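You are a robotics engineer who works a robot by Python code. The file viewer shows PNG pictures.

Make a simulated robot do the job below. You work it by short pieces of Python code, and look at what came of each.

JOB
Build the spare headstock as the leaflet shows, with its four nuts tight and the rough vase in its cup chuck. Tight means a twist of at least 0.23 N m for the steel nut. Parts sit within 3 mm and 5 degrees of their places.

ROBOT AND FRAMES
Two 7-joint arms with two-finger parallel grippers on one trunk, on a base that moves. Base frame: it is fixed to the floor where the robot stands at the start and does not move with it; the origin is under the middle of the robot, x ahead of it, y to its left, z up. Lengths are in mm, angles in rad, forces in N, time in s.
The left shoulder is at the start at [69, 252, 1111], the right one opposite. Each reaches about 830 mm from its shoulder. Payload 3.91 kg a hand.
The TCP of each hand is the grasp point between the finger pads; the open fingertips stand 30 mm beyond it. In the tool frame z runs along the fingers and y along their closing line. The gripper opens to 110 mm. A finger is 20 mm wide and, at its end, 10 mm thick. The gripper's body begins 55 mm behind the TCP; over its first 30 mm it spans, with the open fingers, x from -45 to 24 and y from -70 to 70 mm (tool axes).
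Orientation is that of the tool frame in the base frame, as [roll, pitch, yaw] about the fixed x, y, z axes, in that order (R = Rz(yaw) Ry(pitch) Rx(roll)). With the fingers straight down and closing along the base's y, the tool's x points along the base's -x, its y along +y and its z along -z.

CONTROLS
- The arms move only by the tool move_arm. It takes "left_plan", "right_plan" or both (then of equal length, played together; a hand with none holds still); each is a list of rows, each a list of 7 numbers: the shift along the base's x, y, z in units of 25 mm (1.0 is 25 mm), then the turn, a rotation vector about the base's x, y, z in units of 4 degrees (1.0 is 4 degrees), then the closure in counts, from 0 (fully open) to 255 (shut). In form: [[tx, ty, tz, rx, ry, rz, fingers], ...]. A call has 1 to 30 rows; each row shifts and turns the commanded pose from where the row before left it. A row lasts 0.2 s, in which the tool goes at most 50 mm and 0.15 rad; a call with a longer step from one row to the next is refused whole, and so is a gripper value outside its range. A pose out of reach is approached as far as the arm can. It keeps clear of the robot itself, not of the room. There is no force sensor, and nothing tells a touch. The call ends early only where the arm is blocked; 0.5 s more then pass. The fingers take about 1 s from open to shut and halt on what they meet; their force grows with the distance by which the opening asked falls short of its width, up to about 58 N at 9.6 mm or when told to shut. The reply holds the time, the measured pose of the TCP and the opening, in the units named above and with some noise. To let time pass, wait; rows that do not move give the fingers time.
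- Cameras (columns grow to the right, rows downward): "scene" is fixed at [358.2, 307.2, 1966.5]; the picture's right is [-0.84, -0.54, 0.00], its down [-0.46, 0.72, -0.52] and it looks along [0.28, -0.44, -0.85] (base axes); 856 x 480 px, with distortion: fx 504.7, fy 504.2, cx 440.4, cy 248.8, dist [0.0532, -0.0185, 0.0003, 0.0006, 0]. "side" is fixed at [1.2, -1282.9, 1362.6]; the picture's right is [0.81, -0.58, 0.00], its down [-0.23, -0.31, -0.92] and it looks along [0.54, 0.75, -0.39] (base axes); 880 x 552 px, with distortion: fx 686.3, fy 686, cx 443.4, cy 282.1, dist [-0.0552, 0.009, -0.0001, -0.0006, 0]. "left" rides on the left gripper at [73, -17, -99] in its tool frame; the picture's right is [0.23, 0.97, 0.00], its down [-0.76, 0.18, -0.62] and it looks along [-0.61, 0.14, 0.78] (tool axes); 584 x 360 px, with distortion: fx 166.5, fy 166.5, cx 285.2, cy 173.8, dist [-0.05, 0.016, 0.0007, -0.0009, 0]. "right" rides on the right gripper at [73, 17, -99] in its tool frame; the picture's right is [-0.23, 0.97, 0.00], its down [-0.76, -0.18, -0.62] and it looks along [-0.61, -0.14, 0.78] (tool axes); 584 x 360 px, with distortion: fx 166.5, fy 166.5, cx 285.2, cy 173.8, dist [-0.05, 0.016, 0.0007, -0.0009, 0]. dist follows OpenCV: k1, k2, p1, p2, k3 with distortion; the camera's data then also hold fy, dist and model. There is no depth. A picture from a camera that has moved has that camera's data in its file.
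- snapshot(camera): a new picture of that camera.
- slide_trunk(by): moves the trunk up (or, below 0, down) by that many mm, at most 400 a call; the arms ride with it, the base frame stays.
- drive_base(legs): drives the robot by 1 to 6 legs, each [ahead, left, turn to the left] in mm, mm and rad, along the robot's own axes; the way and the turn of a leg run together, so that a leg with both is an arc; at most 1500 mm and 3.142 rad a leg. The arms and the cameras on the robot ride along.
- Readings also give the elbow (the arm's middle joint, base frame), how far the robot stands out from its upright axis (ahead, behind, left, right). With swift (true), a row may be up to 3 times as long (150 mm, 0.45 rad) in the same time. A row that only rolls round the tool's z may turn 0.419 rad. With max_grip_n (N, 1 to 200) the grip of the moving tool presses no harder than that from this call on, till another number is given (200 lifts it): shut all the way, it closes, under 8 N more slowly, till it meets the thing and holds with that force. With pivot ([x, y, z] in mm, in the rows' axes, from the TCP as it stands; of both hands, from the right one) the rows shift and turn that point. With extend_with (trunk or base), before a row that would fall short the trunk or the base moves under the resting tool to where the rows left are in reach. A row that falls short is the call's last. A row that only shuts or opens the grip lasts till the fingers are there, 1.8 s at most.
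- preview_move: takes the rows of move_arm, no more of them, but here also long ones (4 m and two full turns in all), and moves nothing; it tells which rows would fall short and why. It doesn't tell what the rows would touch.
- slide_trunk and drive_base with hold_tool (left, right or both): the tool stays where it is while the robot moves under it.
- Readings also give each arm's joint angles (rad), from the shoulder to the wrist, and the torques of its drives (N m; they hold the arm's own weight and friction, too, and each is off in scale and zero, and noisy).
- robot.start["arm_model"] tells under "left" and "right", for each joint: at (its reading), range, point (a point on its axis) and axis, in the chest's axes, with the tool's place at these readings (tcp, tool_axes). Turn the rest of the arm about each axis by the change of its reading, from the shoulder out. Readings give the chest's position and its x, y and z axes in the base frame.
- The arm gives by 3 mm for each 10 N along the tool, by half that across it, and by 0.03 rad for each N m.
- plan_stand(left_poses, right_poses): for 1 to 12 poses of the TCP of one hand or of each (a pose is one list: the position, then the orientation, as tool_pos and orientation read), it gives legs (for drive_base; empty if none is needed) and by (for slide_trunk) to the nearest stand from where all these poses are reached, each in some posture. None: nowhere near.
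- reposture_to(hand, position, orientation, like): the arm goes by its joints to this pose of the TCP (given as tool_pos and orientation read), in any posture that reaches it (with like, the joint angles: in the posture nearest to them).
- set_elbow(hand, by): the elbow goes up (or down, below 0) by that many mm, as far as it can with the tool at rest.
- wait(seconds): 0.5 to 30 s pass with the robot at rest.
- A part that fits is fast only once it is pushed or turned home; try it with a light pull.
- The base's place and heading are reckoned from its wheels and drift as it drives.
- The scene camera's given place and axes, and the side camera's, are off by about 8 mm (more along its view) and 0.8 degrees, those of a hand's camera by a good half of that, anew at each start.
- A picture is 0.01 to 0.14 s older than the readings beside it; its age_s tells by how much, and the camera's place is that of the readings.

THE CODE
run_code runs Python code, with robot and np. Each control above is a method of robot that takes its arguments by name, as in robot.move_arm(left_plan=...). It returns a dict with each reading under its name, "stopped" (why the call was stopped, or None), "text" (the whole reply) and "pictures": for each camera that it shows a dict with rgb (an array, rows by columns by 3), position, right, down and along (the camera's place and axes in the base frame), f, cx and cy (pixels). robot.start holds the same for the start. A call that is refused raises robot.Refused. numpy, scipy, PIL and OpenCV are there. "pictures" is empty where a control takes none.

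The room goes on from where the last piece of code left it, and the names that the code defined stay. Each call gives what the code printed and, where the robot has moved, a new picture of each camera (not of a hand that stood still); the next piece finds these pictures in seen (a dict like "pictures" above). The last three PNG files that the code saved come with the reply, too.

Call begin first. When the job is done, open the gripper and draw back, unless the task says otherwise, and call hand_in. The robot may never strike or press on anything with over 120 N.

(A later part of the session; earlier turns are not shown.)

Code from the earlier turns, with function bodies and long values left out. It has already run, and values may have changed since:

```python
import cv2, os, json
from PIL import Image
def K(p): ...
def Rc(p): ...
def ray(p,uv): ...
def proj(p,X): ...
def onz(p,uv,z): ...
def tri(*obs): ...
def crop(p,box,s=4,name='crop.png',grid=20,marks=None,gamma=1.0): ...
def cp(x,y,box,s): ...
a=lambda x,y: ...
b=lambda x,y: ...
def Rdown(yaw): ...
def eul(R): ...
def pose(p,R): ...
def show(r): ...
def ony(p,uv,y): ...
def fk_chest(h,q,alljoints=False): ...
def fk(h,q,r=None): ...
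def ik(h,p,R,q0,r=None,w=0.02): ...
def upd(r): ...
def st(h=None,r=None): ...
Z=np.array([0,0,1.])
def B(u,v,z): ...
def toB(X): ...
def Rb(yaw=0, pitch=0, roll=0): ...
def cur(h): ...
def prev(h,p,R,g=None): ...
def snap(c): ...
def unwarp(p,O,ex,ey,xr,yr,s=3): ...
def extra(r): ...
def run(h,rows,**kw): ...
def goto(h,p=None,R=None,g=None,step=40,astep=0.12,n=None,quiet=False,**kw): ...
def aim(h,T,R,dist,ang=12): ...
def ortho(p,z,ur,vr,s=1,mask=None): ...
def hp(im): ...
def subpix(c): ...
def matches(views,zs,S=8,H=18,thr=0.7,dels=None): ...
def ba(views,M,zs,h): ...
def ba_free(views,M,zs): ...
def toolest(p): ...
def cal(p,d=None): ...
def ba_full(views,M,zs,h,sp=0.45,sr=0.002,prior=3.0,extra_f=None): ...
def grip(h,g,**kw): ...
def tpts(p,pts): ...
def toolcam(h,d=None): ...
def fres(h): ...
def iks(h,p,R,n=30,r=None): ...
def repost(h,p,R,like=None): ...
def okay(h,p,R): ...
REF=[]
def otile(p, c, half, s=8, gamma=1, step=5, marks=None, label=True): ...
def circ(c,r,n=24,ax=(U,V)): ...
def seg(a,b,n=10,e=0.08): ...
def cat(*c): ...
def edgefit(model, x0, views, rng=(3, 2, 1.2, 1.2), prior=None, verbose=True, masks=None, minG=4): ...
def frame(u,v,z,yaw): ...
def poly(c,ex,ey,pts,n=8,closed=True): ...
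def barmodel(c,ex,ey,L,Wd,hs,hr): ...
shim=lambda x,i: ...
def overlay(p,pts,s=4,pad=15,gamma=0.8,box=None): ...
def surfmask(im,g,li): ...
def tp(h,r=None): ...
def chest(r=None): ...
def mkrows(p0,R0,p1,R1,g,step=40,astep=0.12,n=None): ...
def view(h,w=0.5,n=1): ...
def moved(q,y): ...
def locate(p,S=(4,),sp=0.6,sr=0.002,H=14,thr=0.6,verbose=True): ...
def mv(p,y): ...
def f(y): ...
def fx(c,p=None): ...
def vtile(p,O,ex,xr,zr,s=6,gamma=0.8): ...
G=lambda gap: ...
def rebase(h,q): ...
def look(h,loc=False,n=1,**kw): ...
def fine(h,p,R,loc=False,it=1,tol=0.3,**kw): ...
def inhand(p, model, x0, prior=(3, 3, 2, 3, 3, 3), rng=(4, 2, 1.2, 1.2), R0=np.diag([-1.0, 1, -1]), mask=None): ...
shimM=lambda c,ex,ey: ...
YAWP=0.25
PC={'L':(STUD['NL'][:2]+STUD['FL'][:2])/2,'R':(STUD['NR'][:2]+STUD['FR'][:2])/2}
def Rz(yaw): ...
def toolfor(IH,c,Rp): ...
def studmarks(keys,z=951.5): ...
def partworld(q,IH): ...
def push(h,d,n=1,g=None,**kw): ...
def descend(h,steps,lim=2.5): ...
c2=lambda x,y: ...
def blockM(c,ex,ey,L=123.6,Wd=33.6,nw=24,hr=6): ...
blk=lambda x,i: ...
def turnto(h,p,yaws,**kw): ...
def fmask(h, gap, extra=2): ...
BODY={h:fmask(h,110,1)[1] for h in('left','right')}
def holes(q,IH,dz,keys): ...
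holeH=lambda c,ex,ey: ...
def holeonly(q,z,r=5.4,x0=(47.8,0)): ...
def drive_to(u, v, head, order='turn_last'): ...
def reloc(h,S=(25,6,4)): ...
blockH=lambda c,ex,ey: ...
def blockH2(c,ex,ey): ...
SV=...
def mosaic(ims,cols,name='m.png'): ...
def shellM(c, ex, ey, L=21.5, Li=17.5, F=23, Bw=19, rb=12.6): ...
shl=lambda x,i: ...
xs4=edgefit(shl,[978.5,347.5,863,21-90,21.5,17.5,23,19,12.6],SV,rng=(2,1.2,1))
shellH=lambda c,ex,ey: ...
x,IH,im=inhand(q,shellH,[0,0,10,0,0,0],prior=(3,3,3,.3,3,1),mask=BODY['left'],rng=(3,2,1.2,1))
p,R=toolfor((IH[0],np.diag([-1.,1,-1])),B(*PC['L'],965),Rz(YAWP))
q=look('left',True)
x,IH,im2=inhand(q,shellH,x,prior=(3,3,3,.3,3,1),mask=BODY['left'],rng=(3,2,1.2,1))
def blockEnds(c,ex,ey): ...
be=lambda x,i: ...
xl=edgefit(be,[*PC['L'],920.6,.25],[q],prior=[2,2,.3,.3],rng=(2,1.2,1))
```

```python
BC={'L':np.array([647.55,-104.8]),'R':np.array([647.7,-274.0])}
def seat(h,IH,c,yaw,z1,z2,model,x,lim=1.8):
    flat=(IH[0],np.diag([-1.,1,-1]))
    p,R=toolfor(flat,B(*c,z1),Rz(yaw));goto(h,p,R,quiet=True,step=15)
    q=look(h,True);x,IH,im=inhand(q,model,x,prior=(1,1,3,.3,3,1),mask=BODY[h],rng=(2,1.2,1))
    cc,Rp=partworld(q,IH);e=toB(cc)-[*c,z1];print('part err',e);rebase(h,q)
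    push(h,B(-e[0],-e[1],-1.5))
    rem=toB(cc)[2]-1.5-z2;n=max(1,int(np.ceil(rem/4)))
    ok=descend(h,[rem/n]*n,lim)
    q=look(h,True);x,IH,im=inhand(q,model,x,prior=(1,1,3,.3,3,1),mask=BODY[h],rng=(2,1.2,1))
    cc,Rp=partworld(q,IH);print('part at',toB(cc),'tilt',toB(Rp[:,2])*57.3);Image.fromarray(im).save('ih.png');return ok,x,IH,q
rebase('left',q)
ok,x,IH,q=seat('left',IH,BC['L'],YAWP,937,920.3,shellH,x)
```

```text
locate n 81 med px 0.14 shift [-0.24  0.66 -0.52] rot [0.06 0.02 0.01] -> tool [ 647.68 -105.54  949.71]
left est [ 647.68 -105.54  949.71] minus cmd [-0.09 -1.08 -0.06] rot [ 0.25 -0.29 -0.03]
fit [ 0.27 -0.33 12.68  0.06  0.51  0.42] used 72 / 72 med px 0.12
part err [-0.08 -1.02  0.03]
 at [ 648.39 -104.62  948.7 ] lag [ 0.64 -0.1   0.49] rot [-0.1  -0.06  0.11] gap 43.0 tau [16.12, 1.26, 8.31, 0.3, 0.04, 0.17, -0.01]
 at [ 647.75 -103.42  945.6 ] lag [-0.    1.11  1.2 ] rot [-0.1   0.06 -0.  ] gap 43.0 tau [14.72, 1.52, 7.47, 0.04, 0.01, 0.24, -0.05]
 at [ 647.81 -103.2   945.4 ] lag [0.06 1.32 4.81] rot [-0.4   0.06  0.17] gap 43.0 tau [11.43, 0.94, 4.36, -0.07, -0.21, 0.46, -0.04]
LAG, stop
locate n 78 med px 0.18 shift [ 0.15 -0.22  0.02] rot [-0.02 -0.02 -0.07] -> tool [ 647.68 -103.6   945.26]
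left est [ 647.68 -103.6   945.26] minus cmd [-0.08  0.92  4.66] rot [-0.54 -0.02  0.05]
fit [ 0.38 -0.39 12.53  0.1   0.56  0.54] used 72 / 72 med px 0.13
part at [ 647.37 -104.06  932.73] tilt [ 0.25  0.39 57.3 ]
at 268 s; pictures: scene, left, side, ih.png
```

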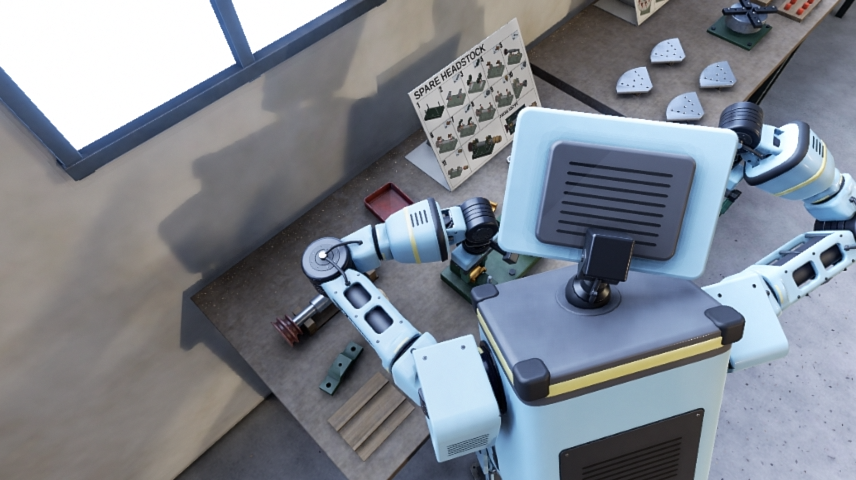

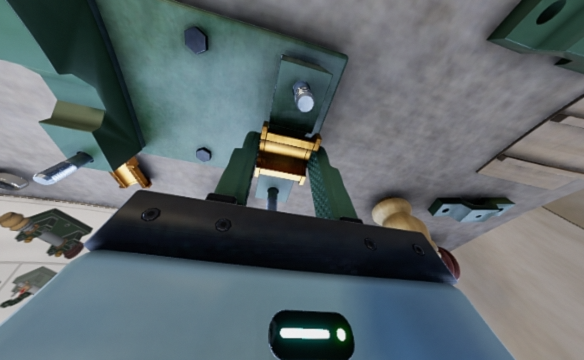

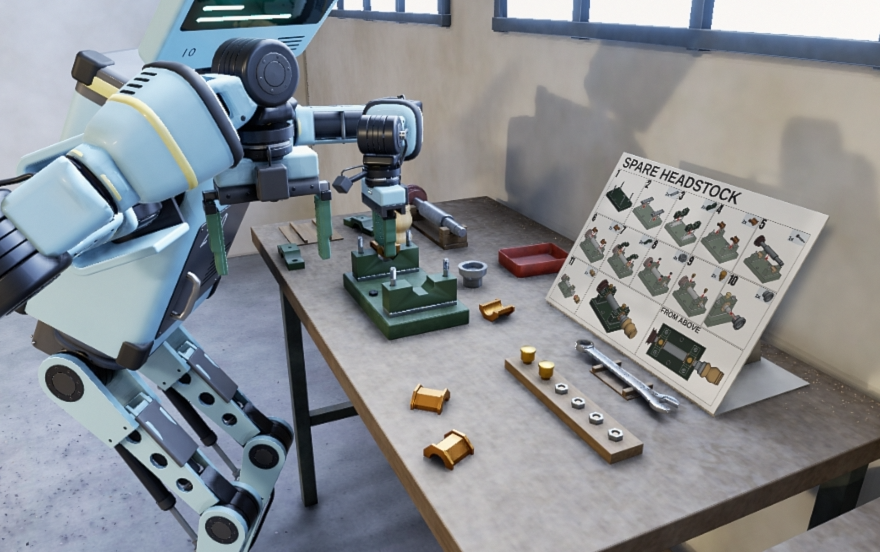

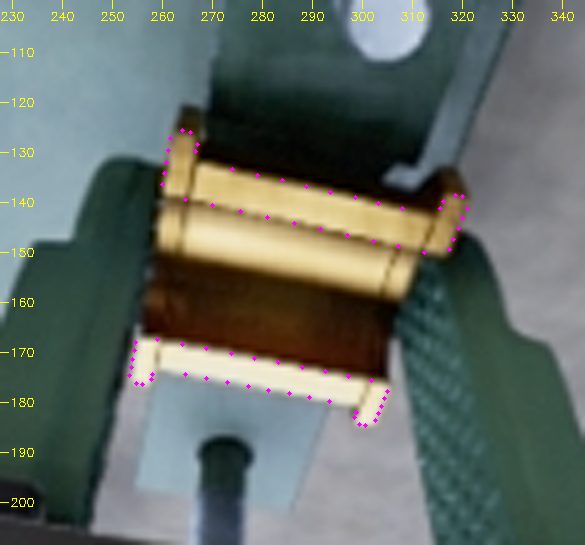

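```python
push('left',B(0,0,3.2))
for i in range(4):
    e=push('left',B(0,-.4,0))
    q=look('left',True,verbose=False)
    if q['tool'][0][2]-cur('left')[0][2]<0.6: break
```

```text
at [ 647.73 -103.32  945.5 ] lag [-0.02  1.2   1.71] rot [-0.28  0.06  0.17] gap 43.0 tau [14.75, 0.55, 6.51, -0.77, 0.12, 0.1, -0.04]
 at [ 647.75 -103.42  945.5 ] lag [-0.    1.51  1.71] rot [-0.23  0.    0.11] gap 43.0 tau [15.69, 0.5, 7.23, -0.34, 0.24, -0.02, 0.01]
left est [ 647.55 -103.82  945.48] minus cmd [-0.21  1.11  1.69] rot [-0.19 -0.04  0.02]
 at [ 647.75 -103.42  945.5 ] lag [-0.    1.91  1.71] rot [-0.16  0.    0.11] gap 43.0 tau [15.17, 0.79, 6.83, -0.23, 0.12, 0.09, -0.02]
left est [ 647.57 -103.79  945.45] minus cmd [-0.18  1.54  1.66] rot [-0.19 -0.03  0.02]
 at [ 647.18 -106.28  944.  ] lag [-0.57 -0.55  0.21] rot [ 0.13 -0.06 -0.06] gap 43.0 tau [16.45, 0.73, 8.41, -0.06, 0.11, 0.15, -0.1]
left est [ 647.77 -105.54  943.08] minus cmd [ 0.01  0.18 -0.71] rot [0.08 0.03 0.02]
at 271 s; pictures: scene, side
```

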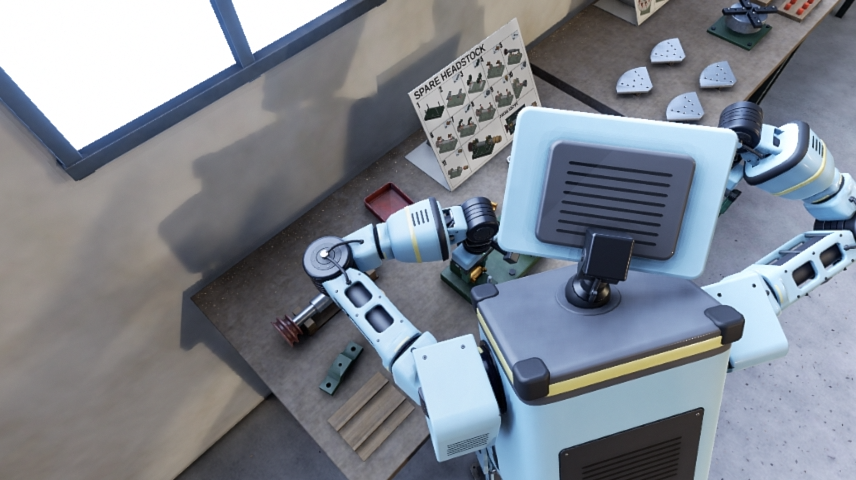

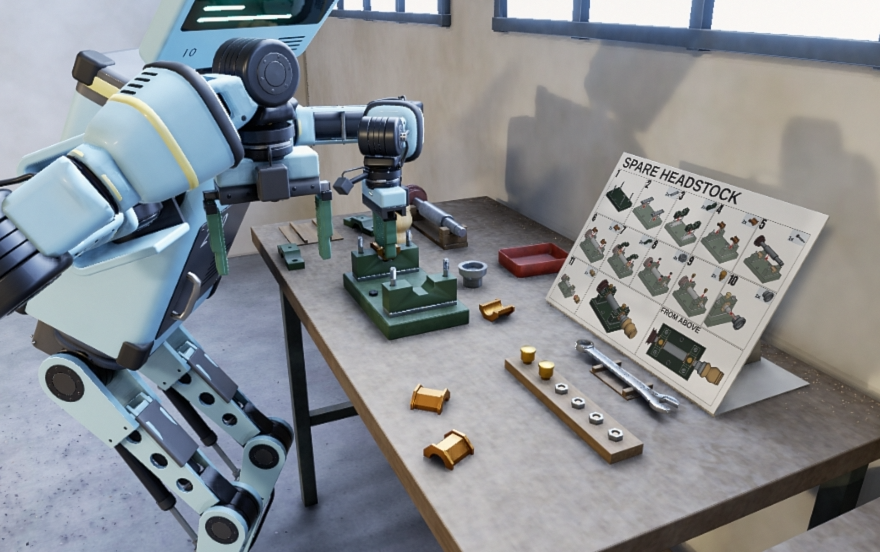

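```python
push('left',B(0,.6,-3))
ok=descend('left',[4,3,1.5,1.5],1.6)
q=look('left',True);x,IH,im=inhand(q,shellH,x,prior=(1,1,3,.3,3,1),mask=BODY['left'],rng=(2,1.2,1))
cc,Rp=partworld(q,IH);print('part at',toB(cc),'tilt',toB(Rp[:,2])*57.3)
if toB(cc)[2]<922:
    grip('left',G(62));goto('left',cur('left')[0]+Z*60)
    q=look('left',True)
    xsL=edgefit(shl,[*BC['L'],920,.25,21.3,17.7,22.8,18.9,12.8],[q],prior=[3,3,3,2,.1,.1,.1,.1,.1],rng=(2,1.2,1))
    im2=overlay(q,shl(xsL,0)[0],8,15)
    goto('left',B(700,-180,1020),Rb(-40),g=G(68))
    if okay('left',B(778.4,-306.7,1000),Rb(-75.8)):
        goto('left',B(778.4,-306.7,1000),Rb(-75.8));q=look('left',True)
        print(okay('left',B(778.4,-306.7,872),Rb(-75.8)))
    mosaic([im,im2],2);st('left')
```

```text
at [ 648.45 -104.4   940.9 ] lag [0.7  0.72 0.11] rot [ 0.01 -0.06  0.06] gap 43.0 tau [16.14, 0.51, 8.41, -0.18, 0.18, 0.05, -0.03]
 at [ 647.42 -103.79  936.5 ] lag [-0.34  1.34 -0.29] rot [0.01 0.06 0.06] gap 43.0 tau [15.99, 0.47, 8.47, -0.06, 0.04, 0.14, -0.1]
 at [ 648.26 -106.58  932.9 ] lag [ 0.5  -1.46 -0.89] rot [ 0.13 -0.06 -0.06] gap 43.0 tau [15.92, 1.12, 8.42, 0.08, 0.1, 0.11, -0.05]
 at [ 648.28 -106.68  932.4 ] lag [ 0.52 -1.55  0.11] rot [ 0.01 -0.06 -0.06] gap 43.0 tau [14.87, 1.34, 7.83, 0.31, 0.09, 0.15, -0.05]
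 at [ 648.53 -104.29  931.8 ] lag [0.78 0.84 1.01] rot [-0.1  0.  -0. ] gap 43.0 tau [13.52, 1.19, 6.48, 0.11, -0.06, 0.29, -0.05]
locate n 75 med px 0.14 shift [-0.25 -0.19  0.47] rot [ 0.03  0.01 -0.04] -> tool [ 647.98 -104.74  933.13]
left est [ 647.98 -104.74  933.13] minus cmd [0.22 0.39 2.33] rot [-0.19  0.05  0.01]
fit [ 0.   -0.24 13.17  0.23  0.15  0.7 ] used 70 / 72 med px 0.19
part at [ 648.03 -104.96  919.96] tilt [-0.08  0.17 57.3 ]
left gap 61.9
left at [ 648.48 -103.48  989.2 ] err [ 0.72  1.64 -1.59] rot err deg [-0.16  0.    0.05] gap 61.9
locate n 118 med px 0.14 shift [-0.19 -0.6   0.48] rot [-0.12  0.06  0.04] -> tool [ 647.87 -104.    990.19]
left est [ 647.87 -104.    990.19] minus cmd [ 0.12  1.12 -0.61] rot [-0.34  0.04  0.03]
fit [ 648.36 -104.42  919.33    0.17   21.29   17.73   22.8    18.77   12.95] used 72 / 72 med px 0.11
left at [ 700.93 -179.63 1020.  ] err [0.93 0.37 0.  ] rot err deg [-0.05  0.34  0.22] gap 67.7
left at [ 778.69 -306.21 1000.4 ] err [0.29 0.49 0.4 ] rot err deg [0.27 0.34 0.04] gap 67.7
locate n 155 med px 0.10 shift [-0.06  0.32 -0.41] rot [-0.01  0.1  -0.05] -> tool [ 778.46 -305.45 1000.49]
left est [ 778.46 -305.45 1000.49] minus cmd [0.06 1.25 0.49] rot [0.06 0.29 0.09]
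True
left pos [705.6, -452.1, 1000.7] ori [-3.139, -0.001, 1.63] gap 67.7 
   q [2.124, 0.005, -1.41, 0.995, 1.534, -1.737, 0.194] tau [21.73, 1.34, 6.98, 0.89, 0.11, 0.12, 0.0] elb [715.6, -150.1, 1143.2]
   t 279.6 base [266.5, -60.9, -0.712] chest [306.1, -88.7, 1127.5] [0.6655, -0.5748, -0.4762] [-378.0, 137.0]
at 280 s; pictures: scene, left, side, m.png
```

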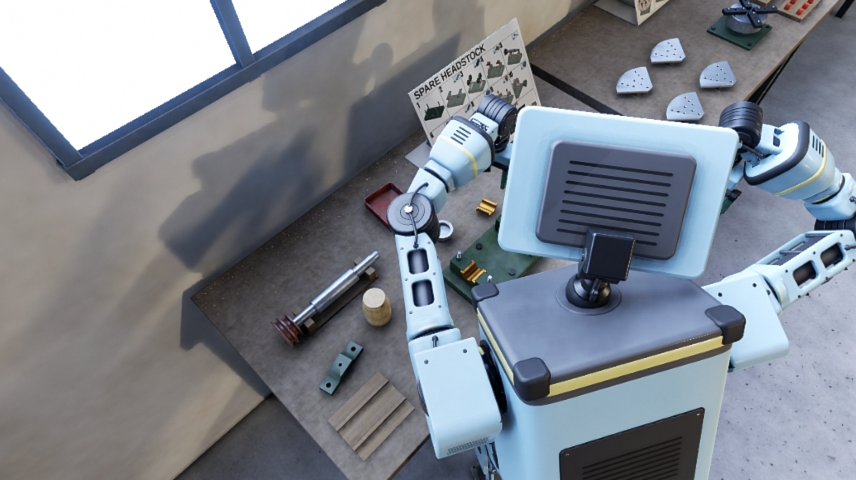

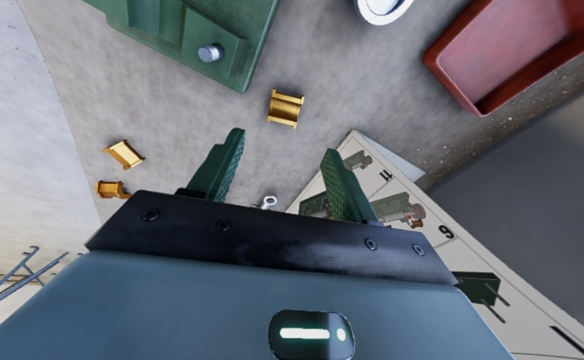

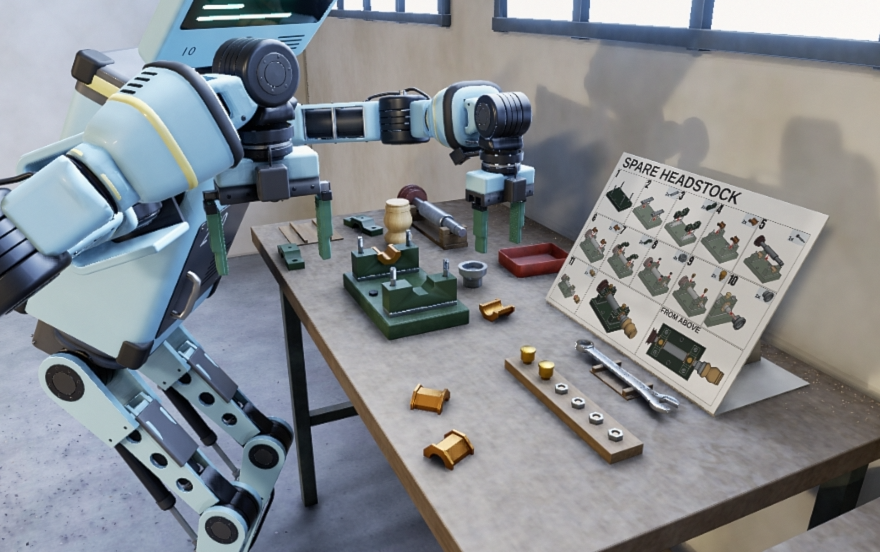

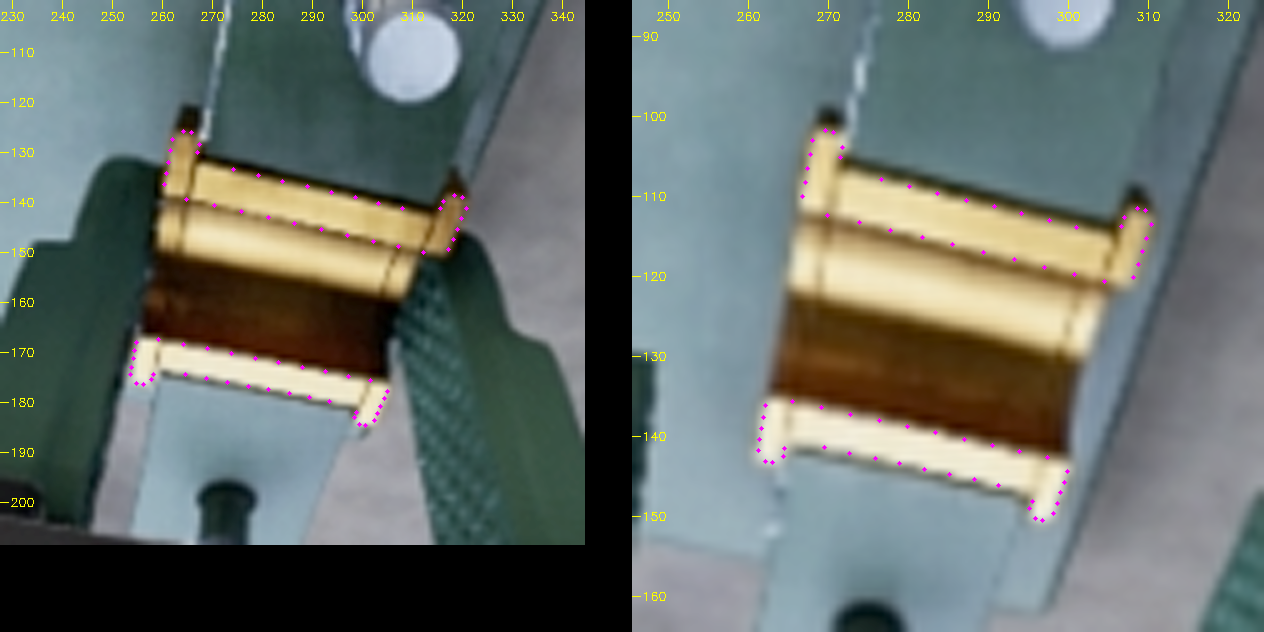

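```python
rebase('left',q)
goto('left',B(778.4,-306.7,910),Rb(-75.8),step=25);q=look('left',True)
x=edgefit(shl,[778.4,-306.7,862.7,-75.8,21.3,17.7,22.8,18.9,12.8],[q],prior=[3,3,.5,2,.1,.1,.1,.1,.1],rng=(2,1.2,1));rebase('left',q)
goto('left',B(x[0],x[1],872.6),Rb(x[3]),step=12)
grip('left',255,max_grip_n=30)
goto('left',cur('left')[0]+Z*120,step=25)
goto('left',B(*BC['R'],1000),Rb(YAWP),step=35,astep=0.14)
goto('left',B(*BC['R'],972),Rb(YAWP));q=look('left',True)
x,IH,im2=inhand(q,shellH,[0,0,11,0,0,0],prior=(3,3,3,.3,3,1),mask=BODY['left'],rng=(3,2,1.2,1))
xr=edgefit(be,[*BC['R'],920.3,.25],[q],prior=[2,2,.3,.3],rng=(2,1.2,1))
mosaic([im2,overlay(q,be(xr,0)[0],5,25)],3)
```

```text
left at [ 777.23 -306.59  909.4 ] err [-1.17  0.11 -0.6 ] rot err deg [0.02 0.16 0.1 ] gap 67.7
locate n 61 med px 0.16 shift [-0.29 -0.05  1.32] rot [-0.02  0.08  0.  ] -> tool [ 777.83 -306.77  910.08]
left est [ 777.83 -306.77  910.08] minus cmd [-0.57 -0.07  0.08] rot [0.04 0.29 0.11]
fit [ 778.06 -307.32  863.04  -75.7    21.41   17.83   22.76   18.73   12.91] used 72 / 72 med px 0.12
left at [ 779.58 -306.65  871.3 ] err [ 1.53  0.67 -1.3 ] rot err deg [ 0.05 -0.44  0.11] gap 67.7
left gap 42.8
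left at [ 778.23 -307.52  991.5 ] err [ 0.17 -0.2  -1.1 ] rot err deg [ 0.05 -0.44  0.11] gap 42.8
left at [ 648.6  -275.36  999.6 ] err [ 0.9  -1.36 -0.4 ] rot err deg [ 0.49  0.   -0.04] gap 42.8
left at [ 647.53 -274.04  970.4 ] err [-0.17 -0.04 -1.6 ] rot err deg [ 0.49  0.   -0.04] gap 42.8
locate n 92 med px 0.11 shift [ 0.15  0.81 -0.09] rot [-0.06 -0.07 -0.05] -> tool [ 647.38 -273.19  970.17]
left est [ 647.38 -273.19  970.17] minus cmd [-0.32  0.81 -1.83] rot [ 0.4  -0.12 -0.04]
fit [-0.15 -0.36 14.07  0.09  0.69  0.2 ] used 70 / 72 med px 0.14
fit [ 647.72 -273.42  919.78    0.34] used 31 / 32 med px 0.24
at 290 s; pictures: scene, left, side, m.png
```

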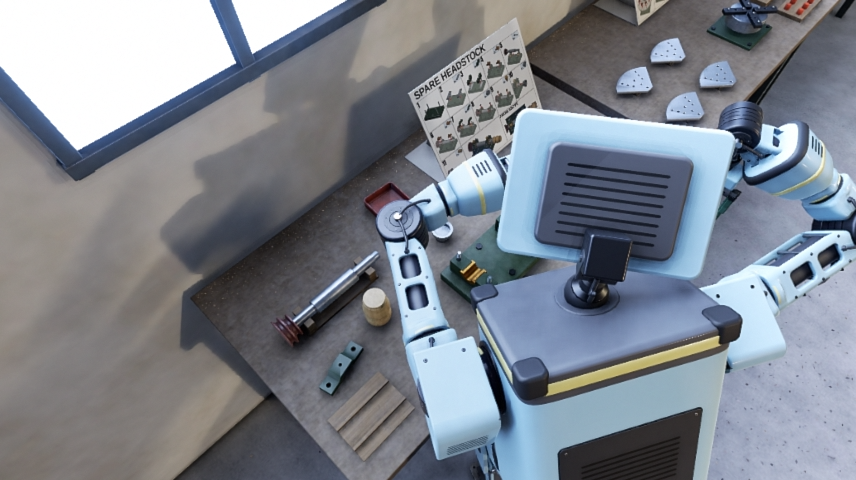

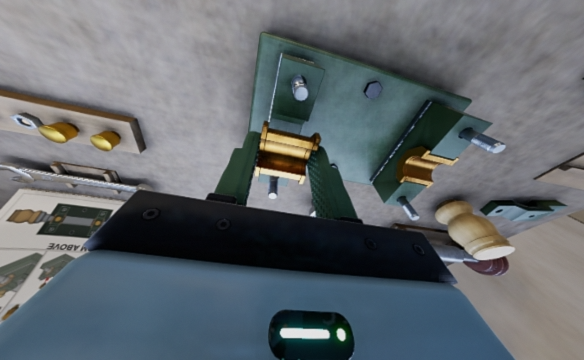

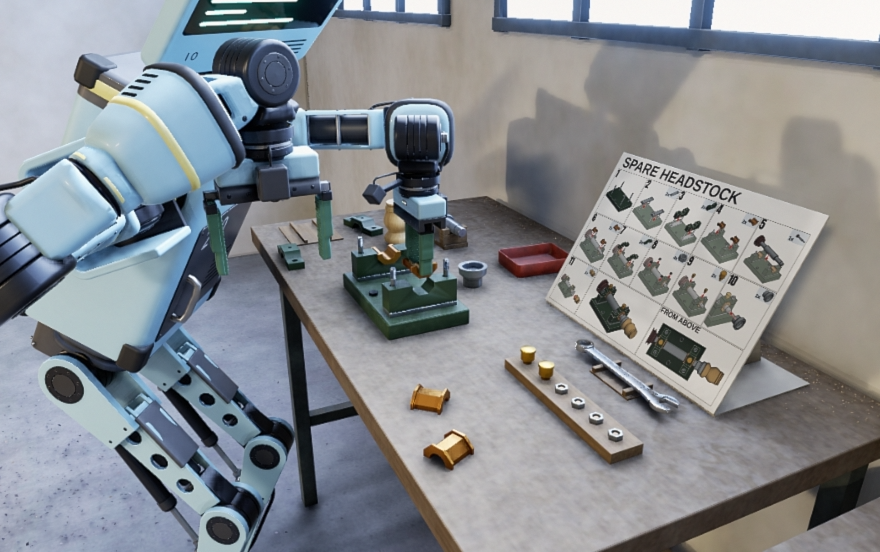

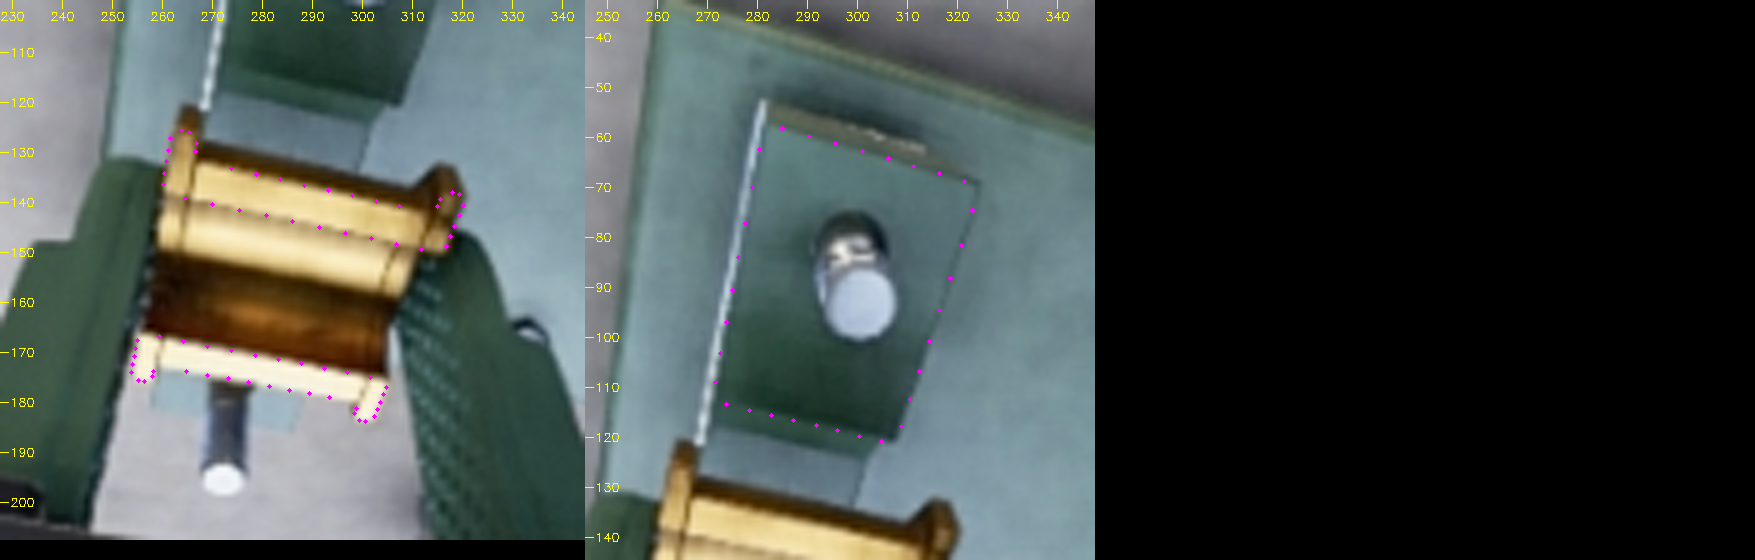

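```python
def servo_down(h,IH,c,zs,gain=0.7,lim=1.6,dz=0):
    # step the held part's origin down through heights zs, correcting sideways from the picture
    for z in zs:
        q=locate(view(h),verbose=False);cc,Rp=partworld(q,IH);cc=toB(cc-Rp[:,2]*dz);lag=q['tool'][0][2]-cur(h)[0][2];e=cc[:2]-c
        print('part',cc,'err',e,'lag %.1f'%lag)
        if lag>lim: return False,q
        p0,R0=cur(h);k=gain if np.linalg.norm(e)>0.3 else 0
        goto(h,p0+B(-k*e[0],-k*e[1],z-cc[2]+lag*0.0),R0,quiet=True,step=12)
    q=locate(view(h),verbose=False);cc,Rp=partworld(q,IH);cc=toB(cc-Rp[:,2]*dz);lag=q['tool'][0][2]-cur(h)[0][2]
    print('part',cc,'err',cc[:2]-c,'lag %.1f'%lag);return lag<=lim,q
BC['R']=np.array([647.7,-273.85])
rebase('left',q);goto('left',cur('left')[0]-Z*8,Rb(YAWP),quiet=True)
ok,q=servo_down('left',IH,BC['R'],[940,937,934.5,930.5])
```

```text
part [ 647.19 -273.4   948.7 ] err [-0.51  0.45] lag 0.6
part [ 647.73 -273.8   940.07] err [0.03 0.05] lag 0.7
part [ 648.   -274.51  936.84] err [ 0.3  -0.66] lag 0.5
part [ 647.37 -273.79  934.74] err [-0.33  0.06] lag 0.7
part [ 647.47 -273.9   930.5 ] err [-0.23 -0.05] lag 0.8
at 295 s; pictures: scene, left, side
```

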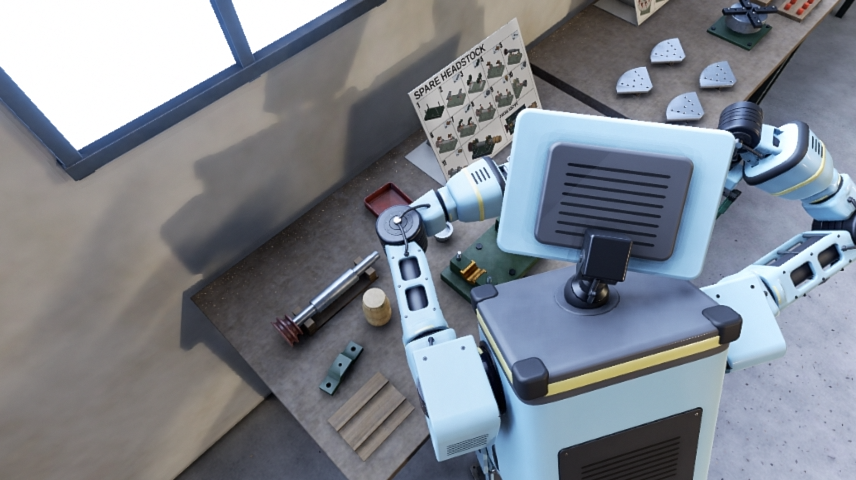

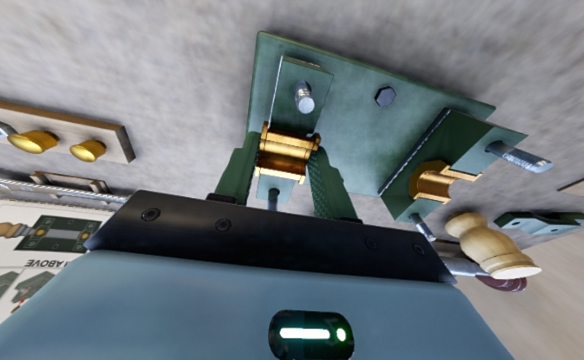

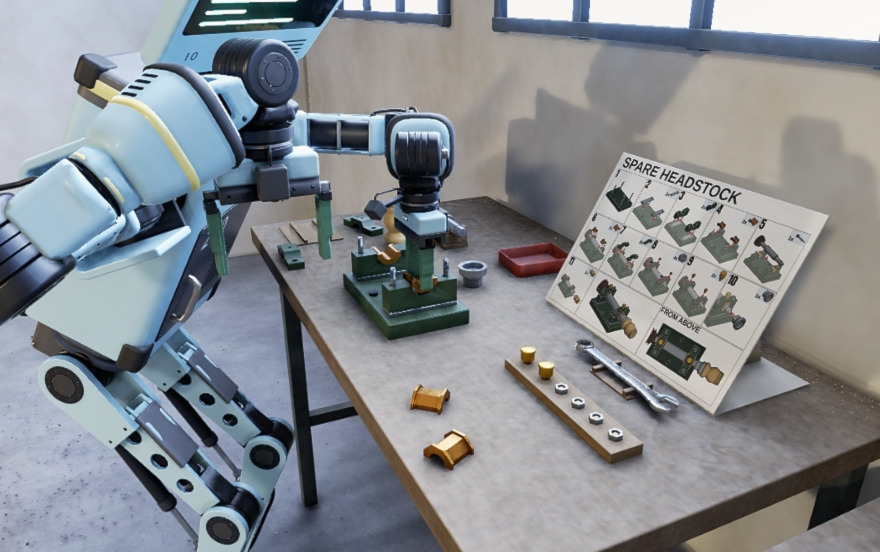

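```python
ok,q=servo_down('left',IH,BC['R'],[925,921,918.5],lim=1.9)
x,IH,im=inhand(q,shellH,x,prior=(1,1,3,.3,3,1),mask=BODY['left'],rng=(2,1.2,1))
cc,Rp=partworld(q,IH);print('part at',toB(cc),'tilt',toB(Rp[:,2])*57.3)
if toB(cc)[2]<922:
    grip('left',G(62));goto('left',cur('left')[0]+Z*60)
    q=look('left',True)
    xsR=edgefit(shl,[*BC['R'],920,.25,21.3,17.7,22.8,18.9,12.8],[q],prior=[3,3,3,2,.1,.1,.1,.1,.1],rng=(2,1.2,1))
    im2=overlay(q,shl(xsR,0)[0],6,15)
    goto('left',B(720,-100,1040),Rb(0),g=0)
    PV=[]
    for p,R in [(B(880,20,990),Rb(0)),(B(890,140,1040),Rb(0)),(B(885,260,1000),Rb(0)),(B(865,150,1020),Rb(-90)),(B(865,-20,990),Rb(-90))]:
        if okay('left',p,R): goto('left',p,R);PV.append(view('left'))
    mosaic([otile(p,(865,160,888.5),(50,185),5,step=10) for p in PV[:4]],1)
```

```text
part [ 647.49 -273.98  930.52] err [-0.21 -0.13] lag 0.8
part [ 647.49 -274.34  924.81] err [-0.21 -0.49] lag 0.6
part [ 647.6  -273.81  921.66] err [-0.1   0.04] lag 1.2
part [ 647.53 -273.55  920.43] err [-0.17  0.3 ] lag 3.2
fit [-0.25 -0.32 14.27  0.13  0.62  0.31] used 70 / 72 med px 0.16
part at [ 647.62 -273.51  920.23] tilt [ 0.81  0.11 57.29]
left gap 61.6
left at [ 647.71 -273.91  992.1 ] err [-0.2  -1.16  0.78] rot err deg [0.03 0.23 0.02] gap 61.6
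locate n 119 med px 0.11 shift [-0.07  0.67  0.35] rot [-0.03  0.   -0.01] -> tool [ 648.12 -272.95  992.77]
left est [ 648.12 -272.95  992.77] minus cmd [ 0.21 -0.2   1.45] rot [0.02 0.2  0.01]
fit [ 648.04 -273.1   919.25    0.17   21.27   17.82   22.79   18.75   12.93] used 72 / 72 med px 0.10
left at [ 719.51 -101.61 1041.  ] err [-0.49 -1.61  1.  ] rot err deg [-0.09  0.17  0.22] gap 110.1
left at [879.39  18.92 993.6 ] err [-0.61 -1.08  3.6 ] rot err deg [-0.02  0.29  0.21] gap 110.1
left at [ 891.05  139.19 1040.8 ] err [ 1.05 -0.81  0.8 ] rot err deg [-0.03  0.23  0.04] gap 110.1
left at [ 884.84  260.2  1000.9 ] err [-0.16  0.2   0.9 ] rot err deg [-0.02  0.17  0.21] gap 110.1
left at [ 864.52  148.95 1021.7 ] err [-0.48 -1.05  1.7 ] rot err deg [ 0.34 -0.15 -0.03] gap 110.1
left at [865.78 -19.86 990.6 ] err [0.78 0.14 0.6 ] rot err deg [ 0.34 -0.26  0.26] gap 110.1
at 314 s; pictures: scene, left, side, m.png
```

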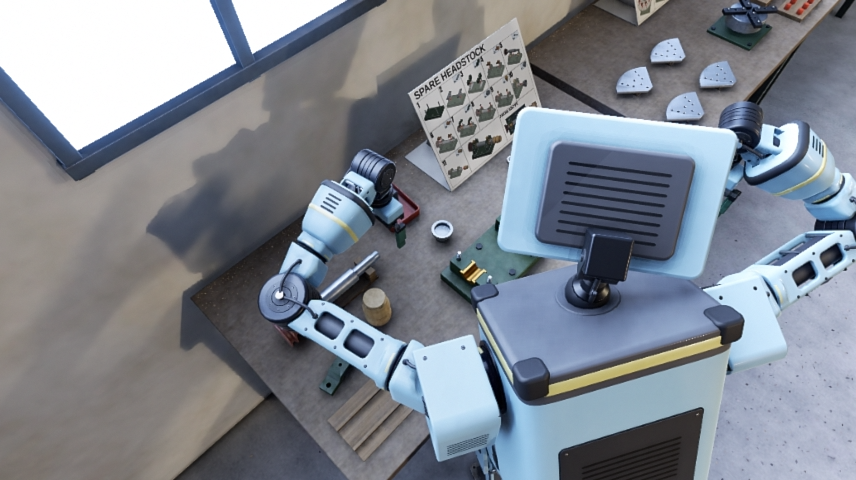

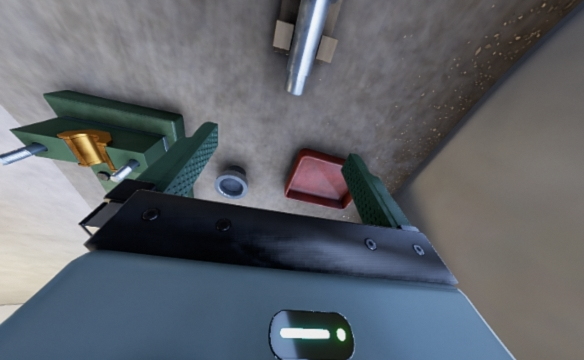

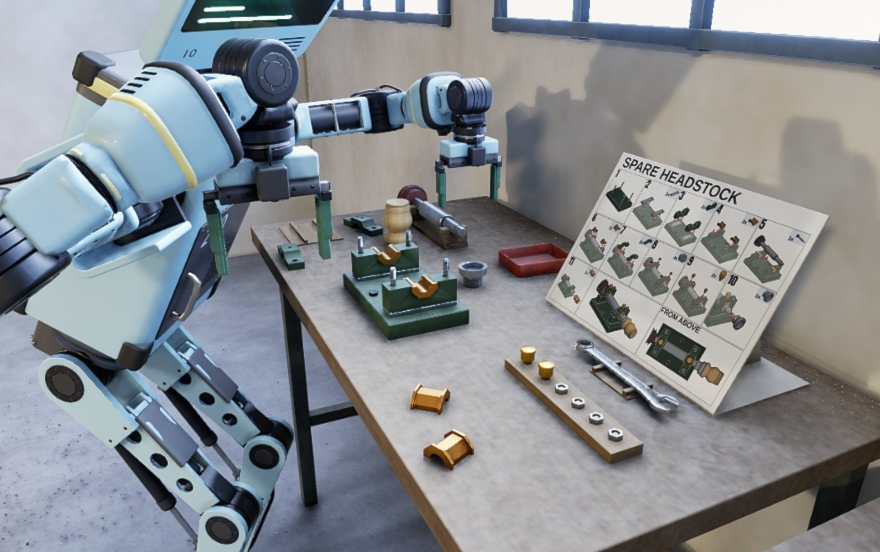

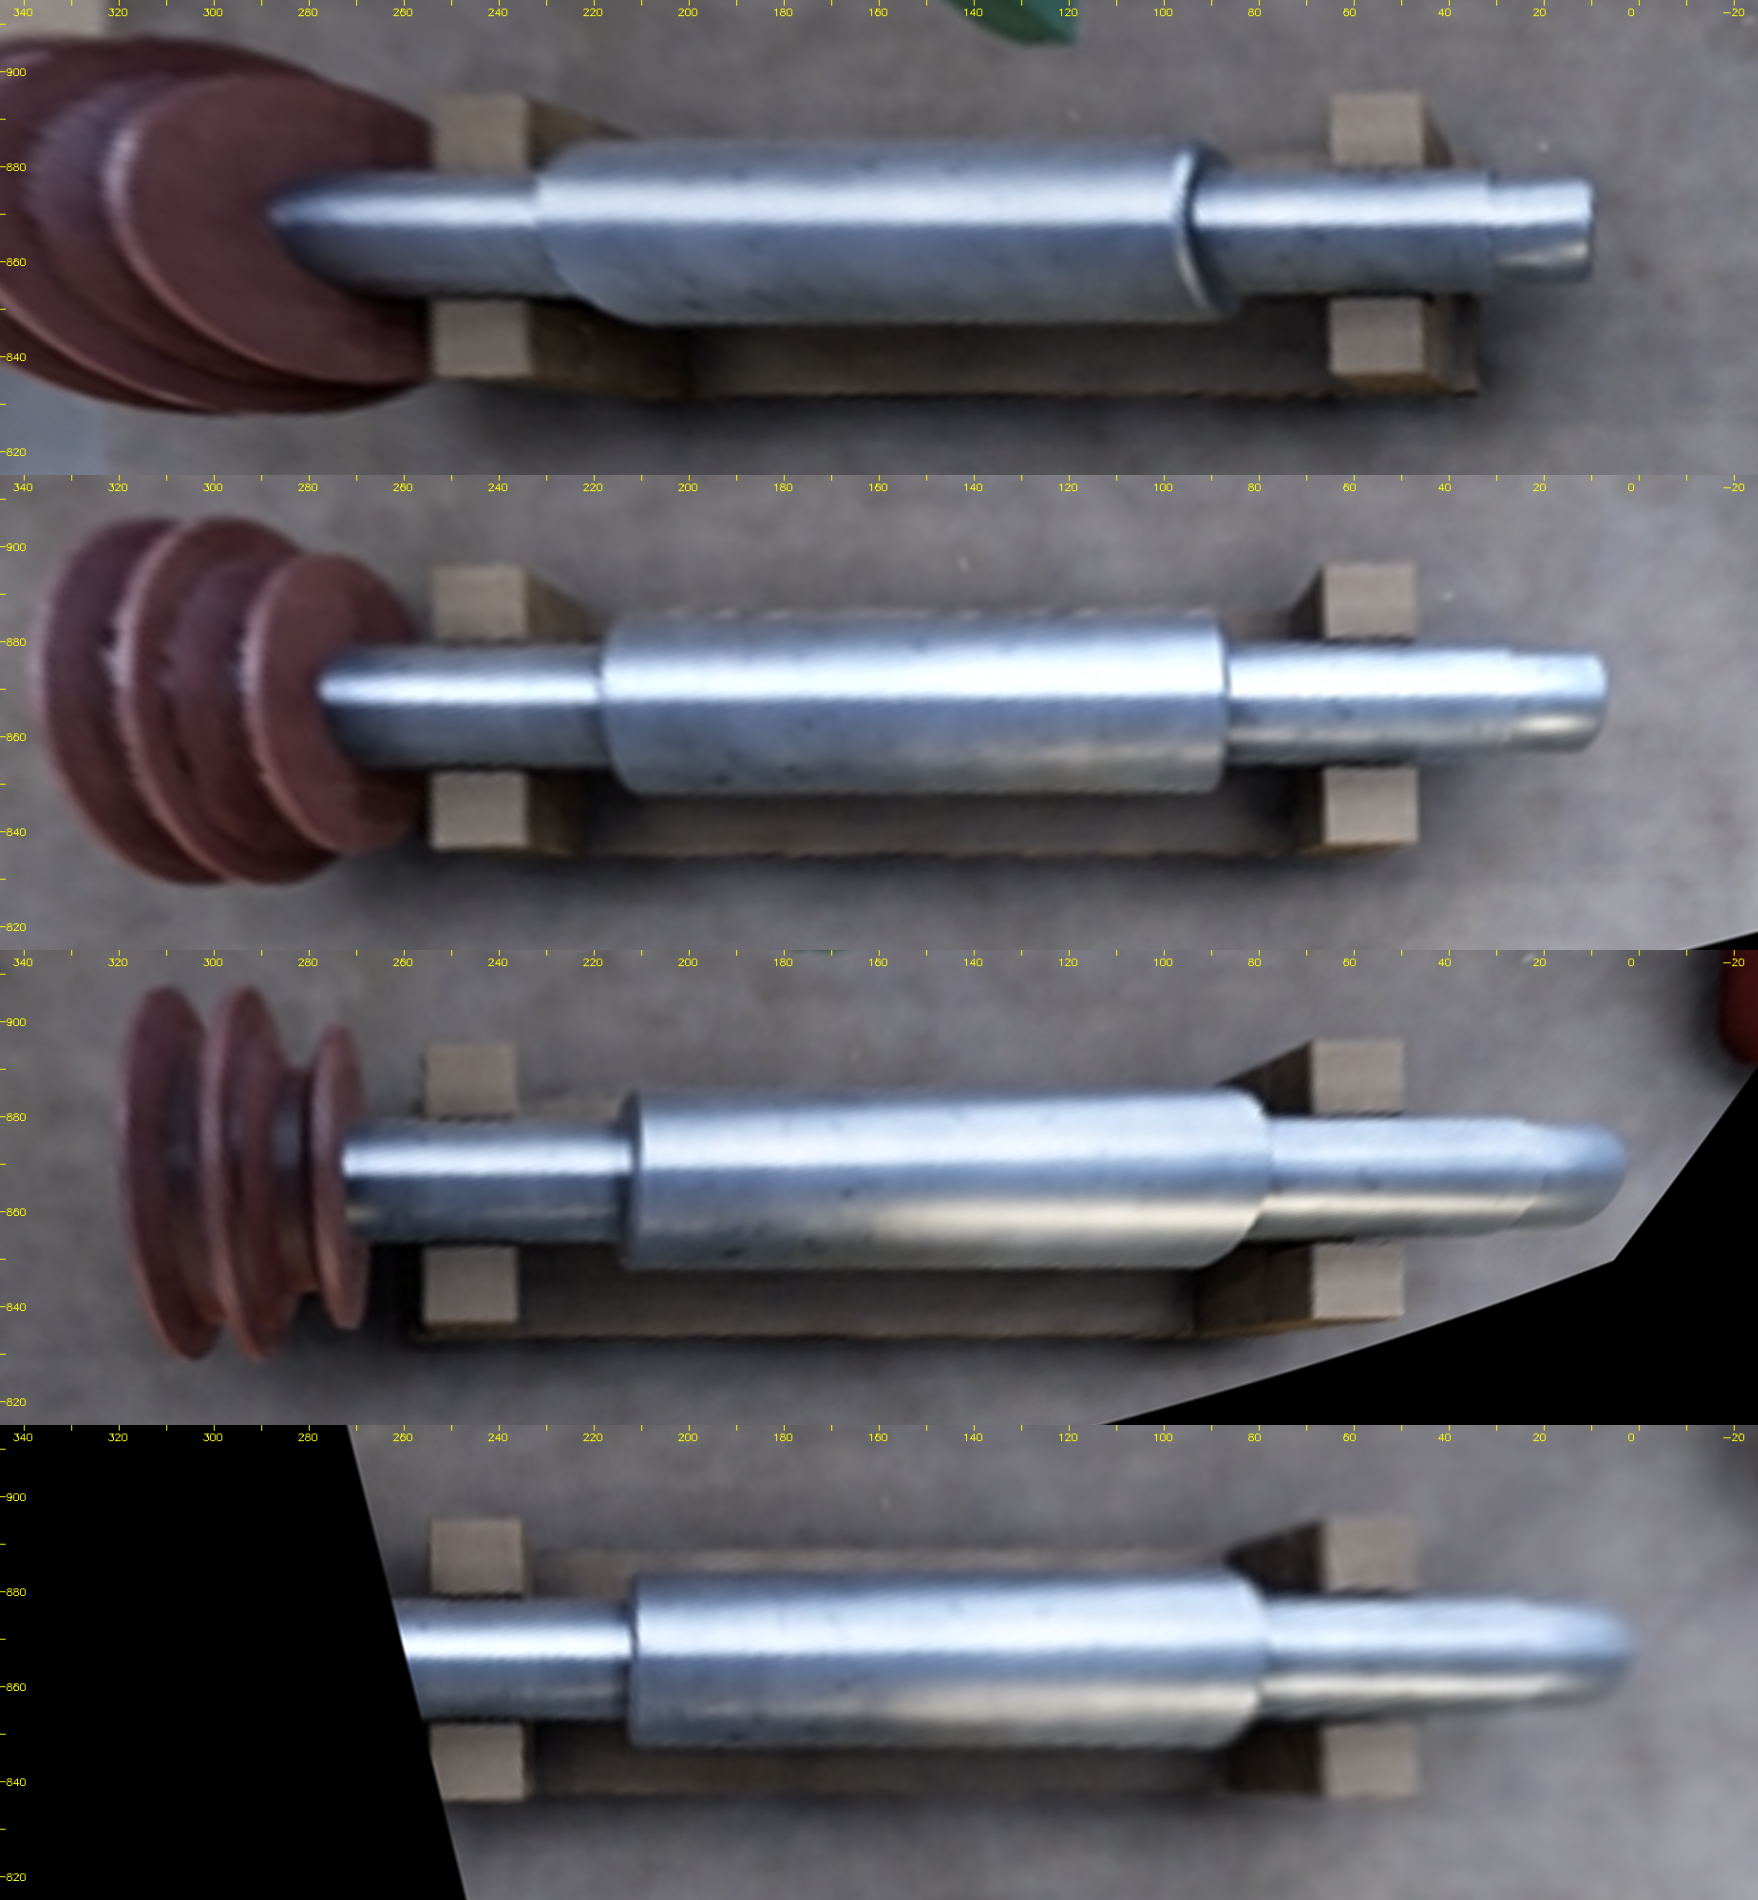

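```python
def silh(cam,c,ax,s0,s1,r0,r1=None,n=8):
    r1=r0 if r1 is None else r1
    w=cam-c;w=w-ax*(w@ax);d=np.linalg.norm(w);w/=d;t=np.cross(ax,w);out=[]
    for sg in(-1,1):
        P_=lambda s,r:c+ax*s+r*(w*r/d+sg*t*np.sqrt(1-(r/d)**2))
        out.append(seg(P_(s0,r0),P_(s1,r1),n))
    return cat(*out)
def arc(cam,c,ax,r,half=70,n=12):
    w=cam-c;w=w-ax*(w@ax);w/=np.linalg.norm(w);t=np.cross(ax,w);a=np.radians(np.linspace(-half,half,n))[:,None]
    return c+r*(np.cos(a)*w+np.sin(a)*t),-np.sin(a)*w+np.cos(a)*t
def spindleM(cam,c,ax,Lh=62,rb=18,rj=12,nose=140,rn=10.5,parts='all'):
    o=[silh(cam,c,ax,-Lh,Lh,rb,n=14),arc(cam,c+ax*(Lh-.3),ax,rb-.3),arc(cam,c-ax*(Lh-.3),ax,rb-.3),silh(cam,c,ax,Lh+12,Lh+50,rj),silh(cam,c,ax,-Lh-55,-Lh-12,rj)]
    if parts=='all': o+=[silh(cam,c,ax,-nose+2,-nose+16,rn,n=4),arc(cam,c-ax*nose,ax,rn-1)]
    return cat(*o)
PVc=[cal(p) for p in PV]
def spm(x,i,vs=None):
    c,ex,ey=frame(*x[:4]);return spindleM((vs or PVc)[i]['position'],c,ey,*x[4:])
xp=edgefit(spm,[866,150,888.5,0,62,18,12,140,10.5],PVc,rng=(3,2,1.2,1))
ims=[overlay(PVc[i],spm(xp,i)[0],4,15) for i in(0,1,2)]
goto('left',B(xp[0],190,980),Rb(-90+xp[3]),g=G(64))
q=fine('left',B(xp[0],190,930),Rb(-90+xp[3]));rebase('left',q)
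mosaic(ims+[crop(q,(180,0,400,220),4,None,grid=10,marks=proj(q,spm(xp,0,[q])[0]))],2);st('left')
```

```text
fit [865.95 150.46 887.52   0.2   62.61  17.84  12.54 140.4    9.77] used 363 / 520 med px 0.35
left at [866.14 189.69 980.6 ] err [ 0.19 -0.31  0.6 ] rot err deg [ 0.17  0.03 -0.23] gap 70.0
left est [865.91 189.89 929.38] minus cmd [-0.04 -0.11 -0.62] rot [ 0.11 -0.02 -0.23]
left est [865.94 189.75 930.93] minus cmd [-0.01 -0.25  0.93] rot [ 0.07 -0.17  0.27]
left pos [884.6, 19.2, 930.8] ori [3.138, -0.001, 1.388] gap 63.3 
   q [1.871, 1.457, -1.328, 1.958, 1.564, -1.618, -0.543] tau [10.17, 3.27, 8.71, 0.14, 0.08, 0.11, -0.05] elb [749.0, 291.6, 1107.2]
   t 318.1 base [266.5, -60.9, -0.712] chest [306.4, -88.5, 1122.1] [0.6633, -0.5728, -0.4816] [-378.0, 136.0]
at 318 s; pictures: scene, left, side, m.png
```

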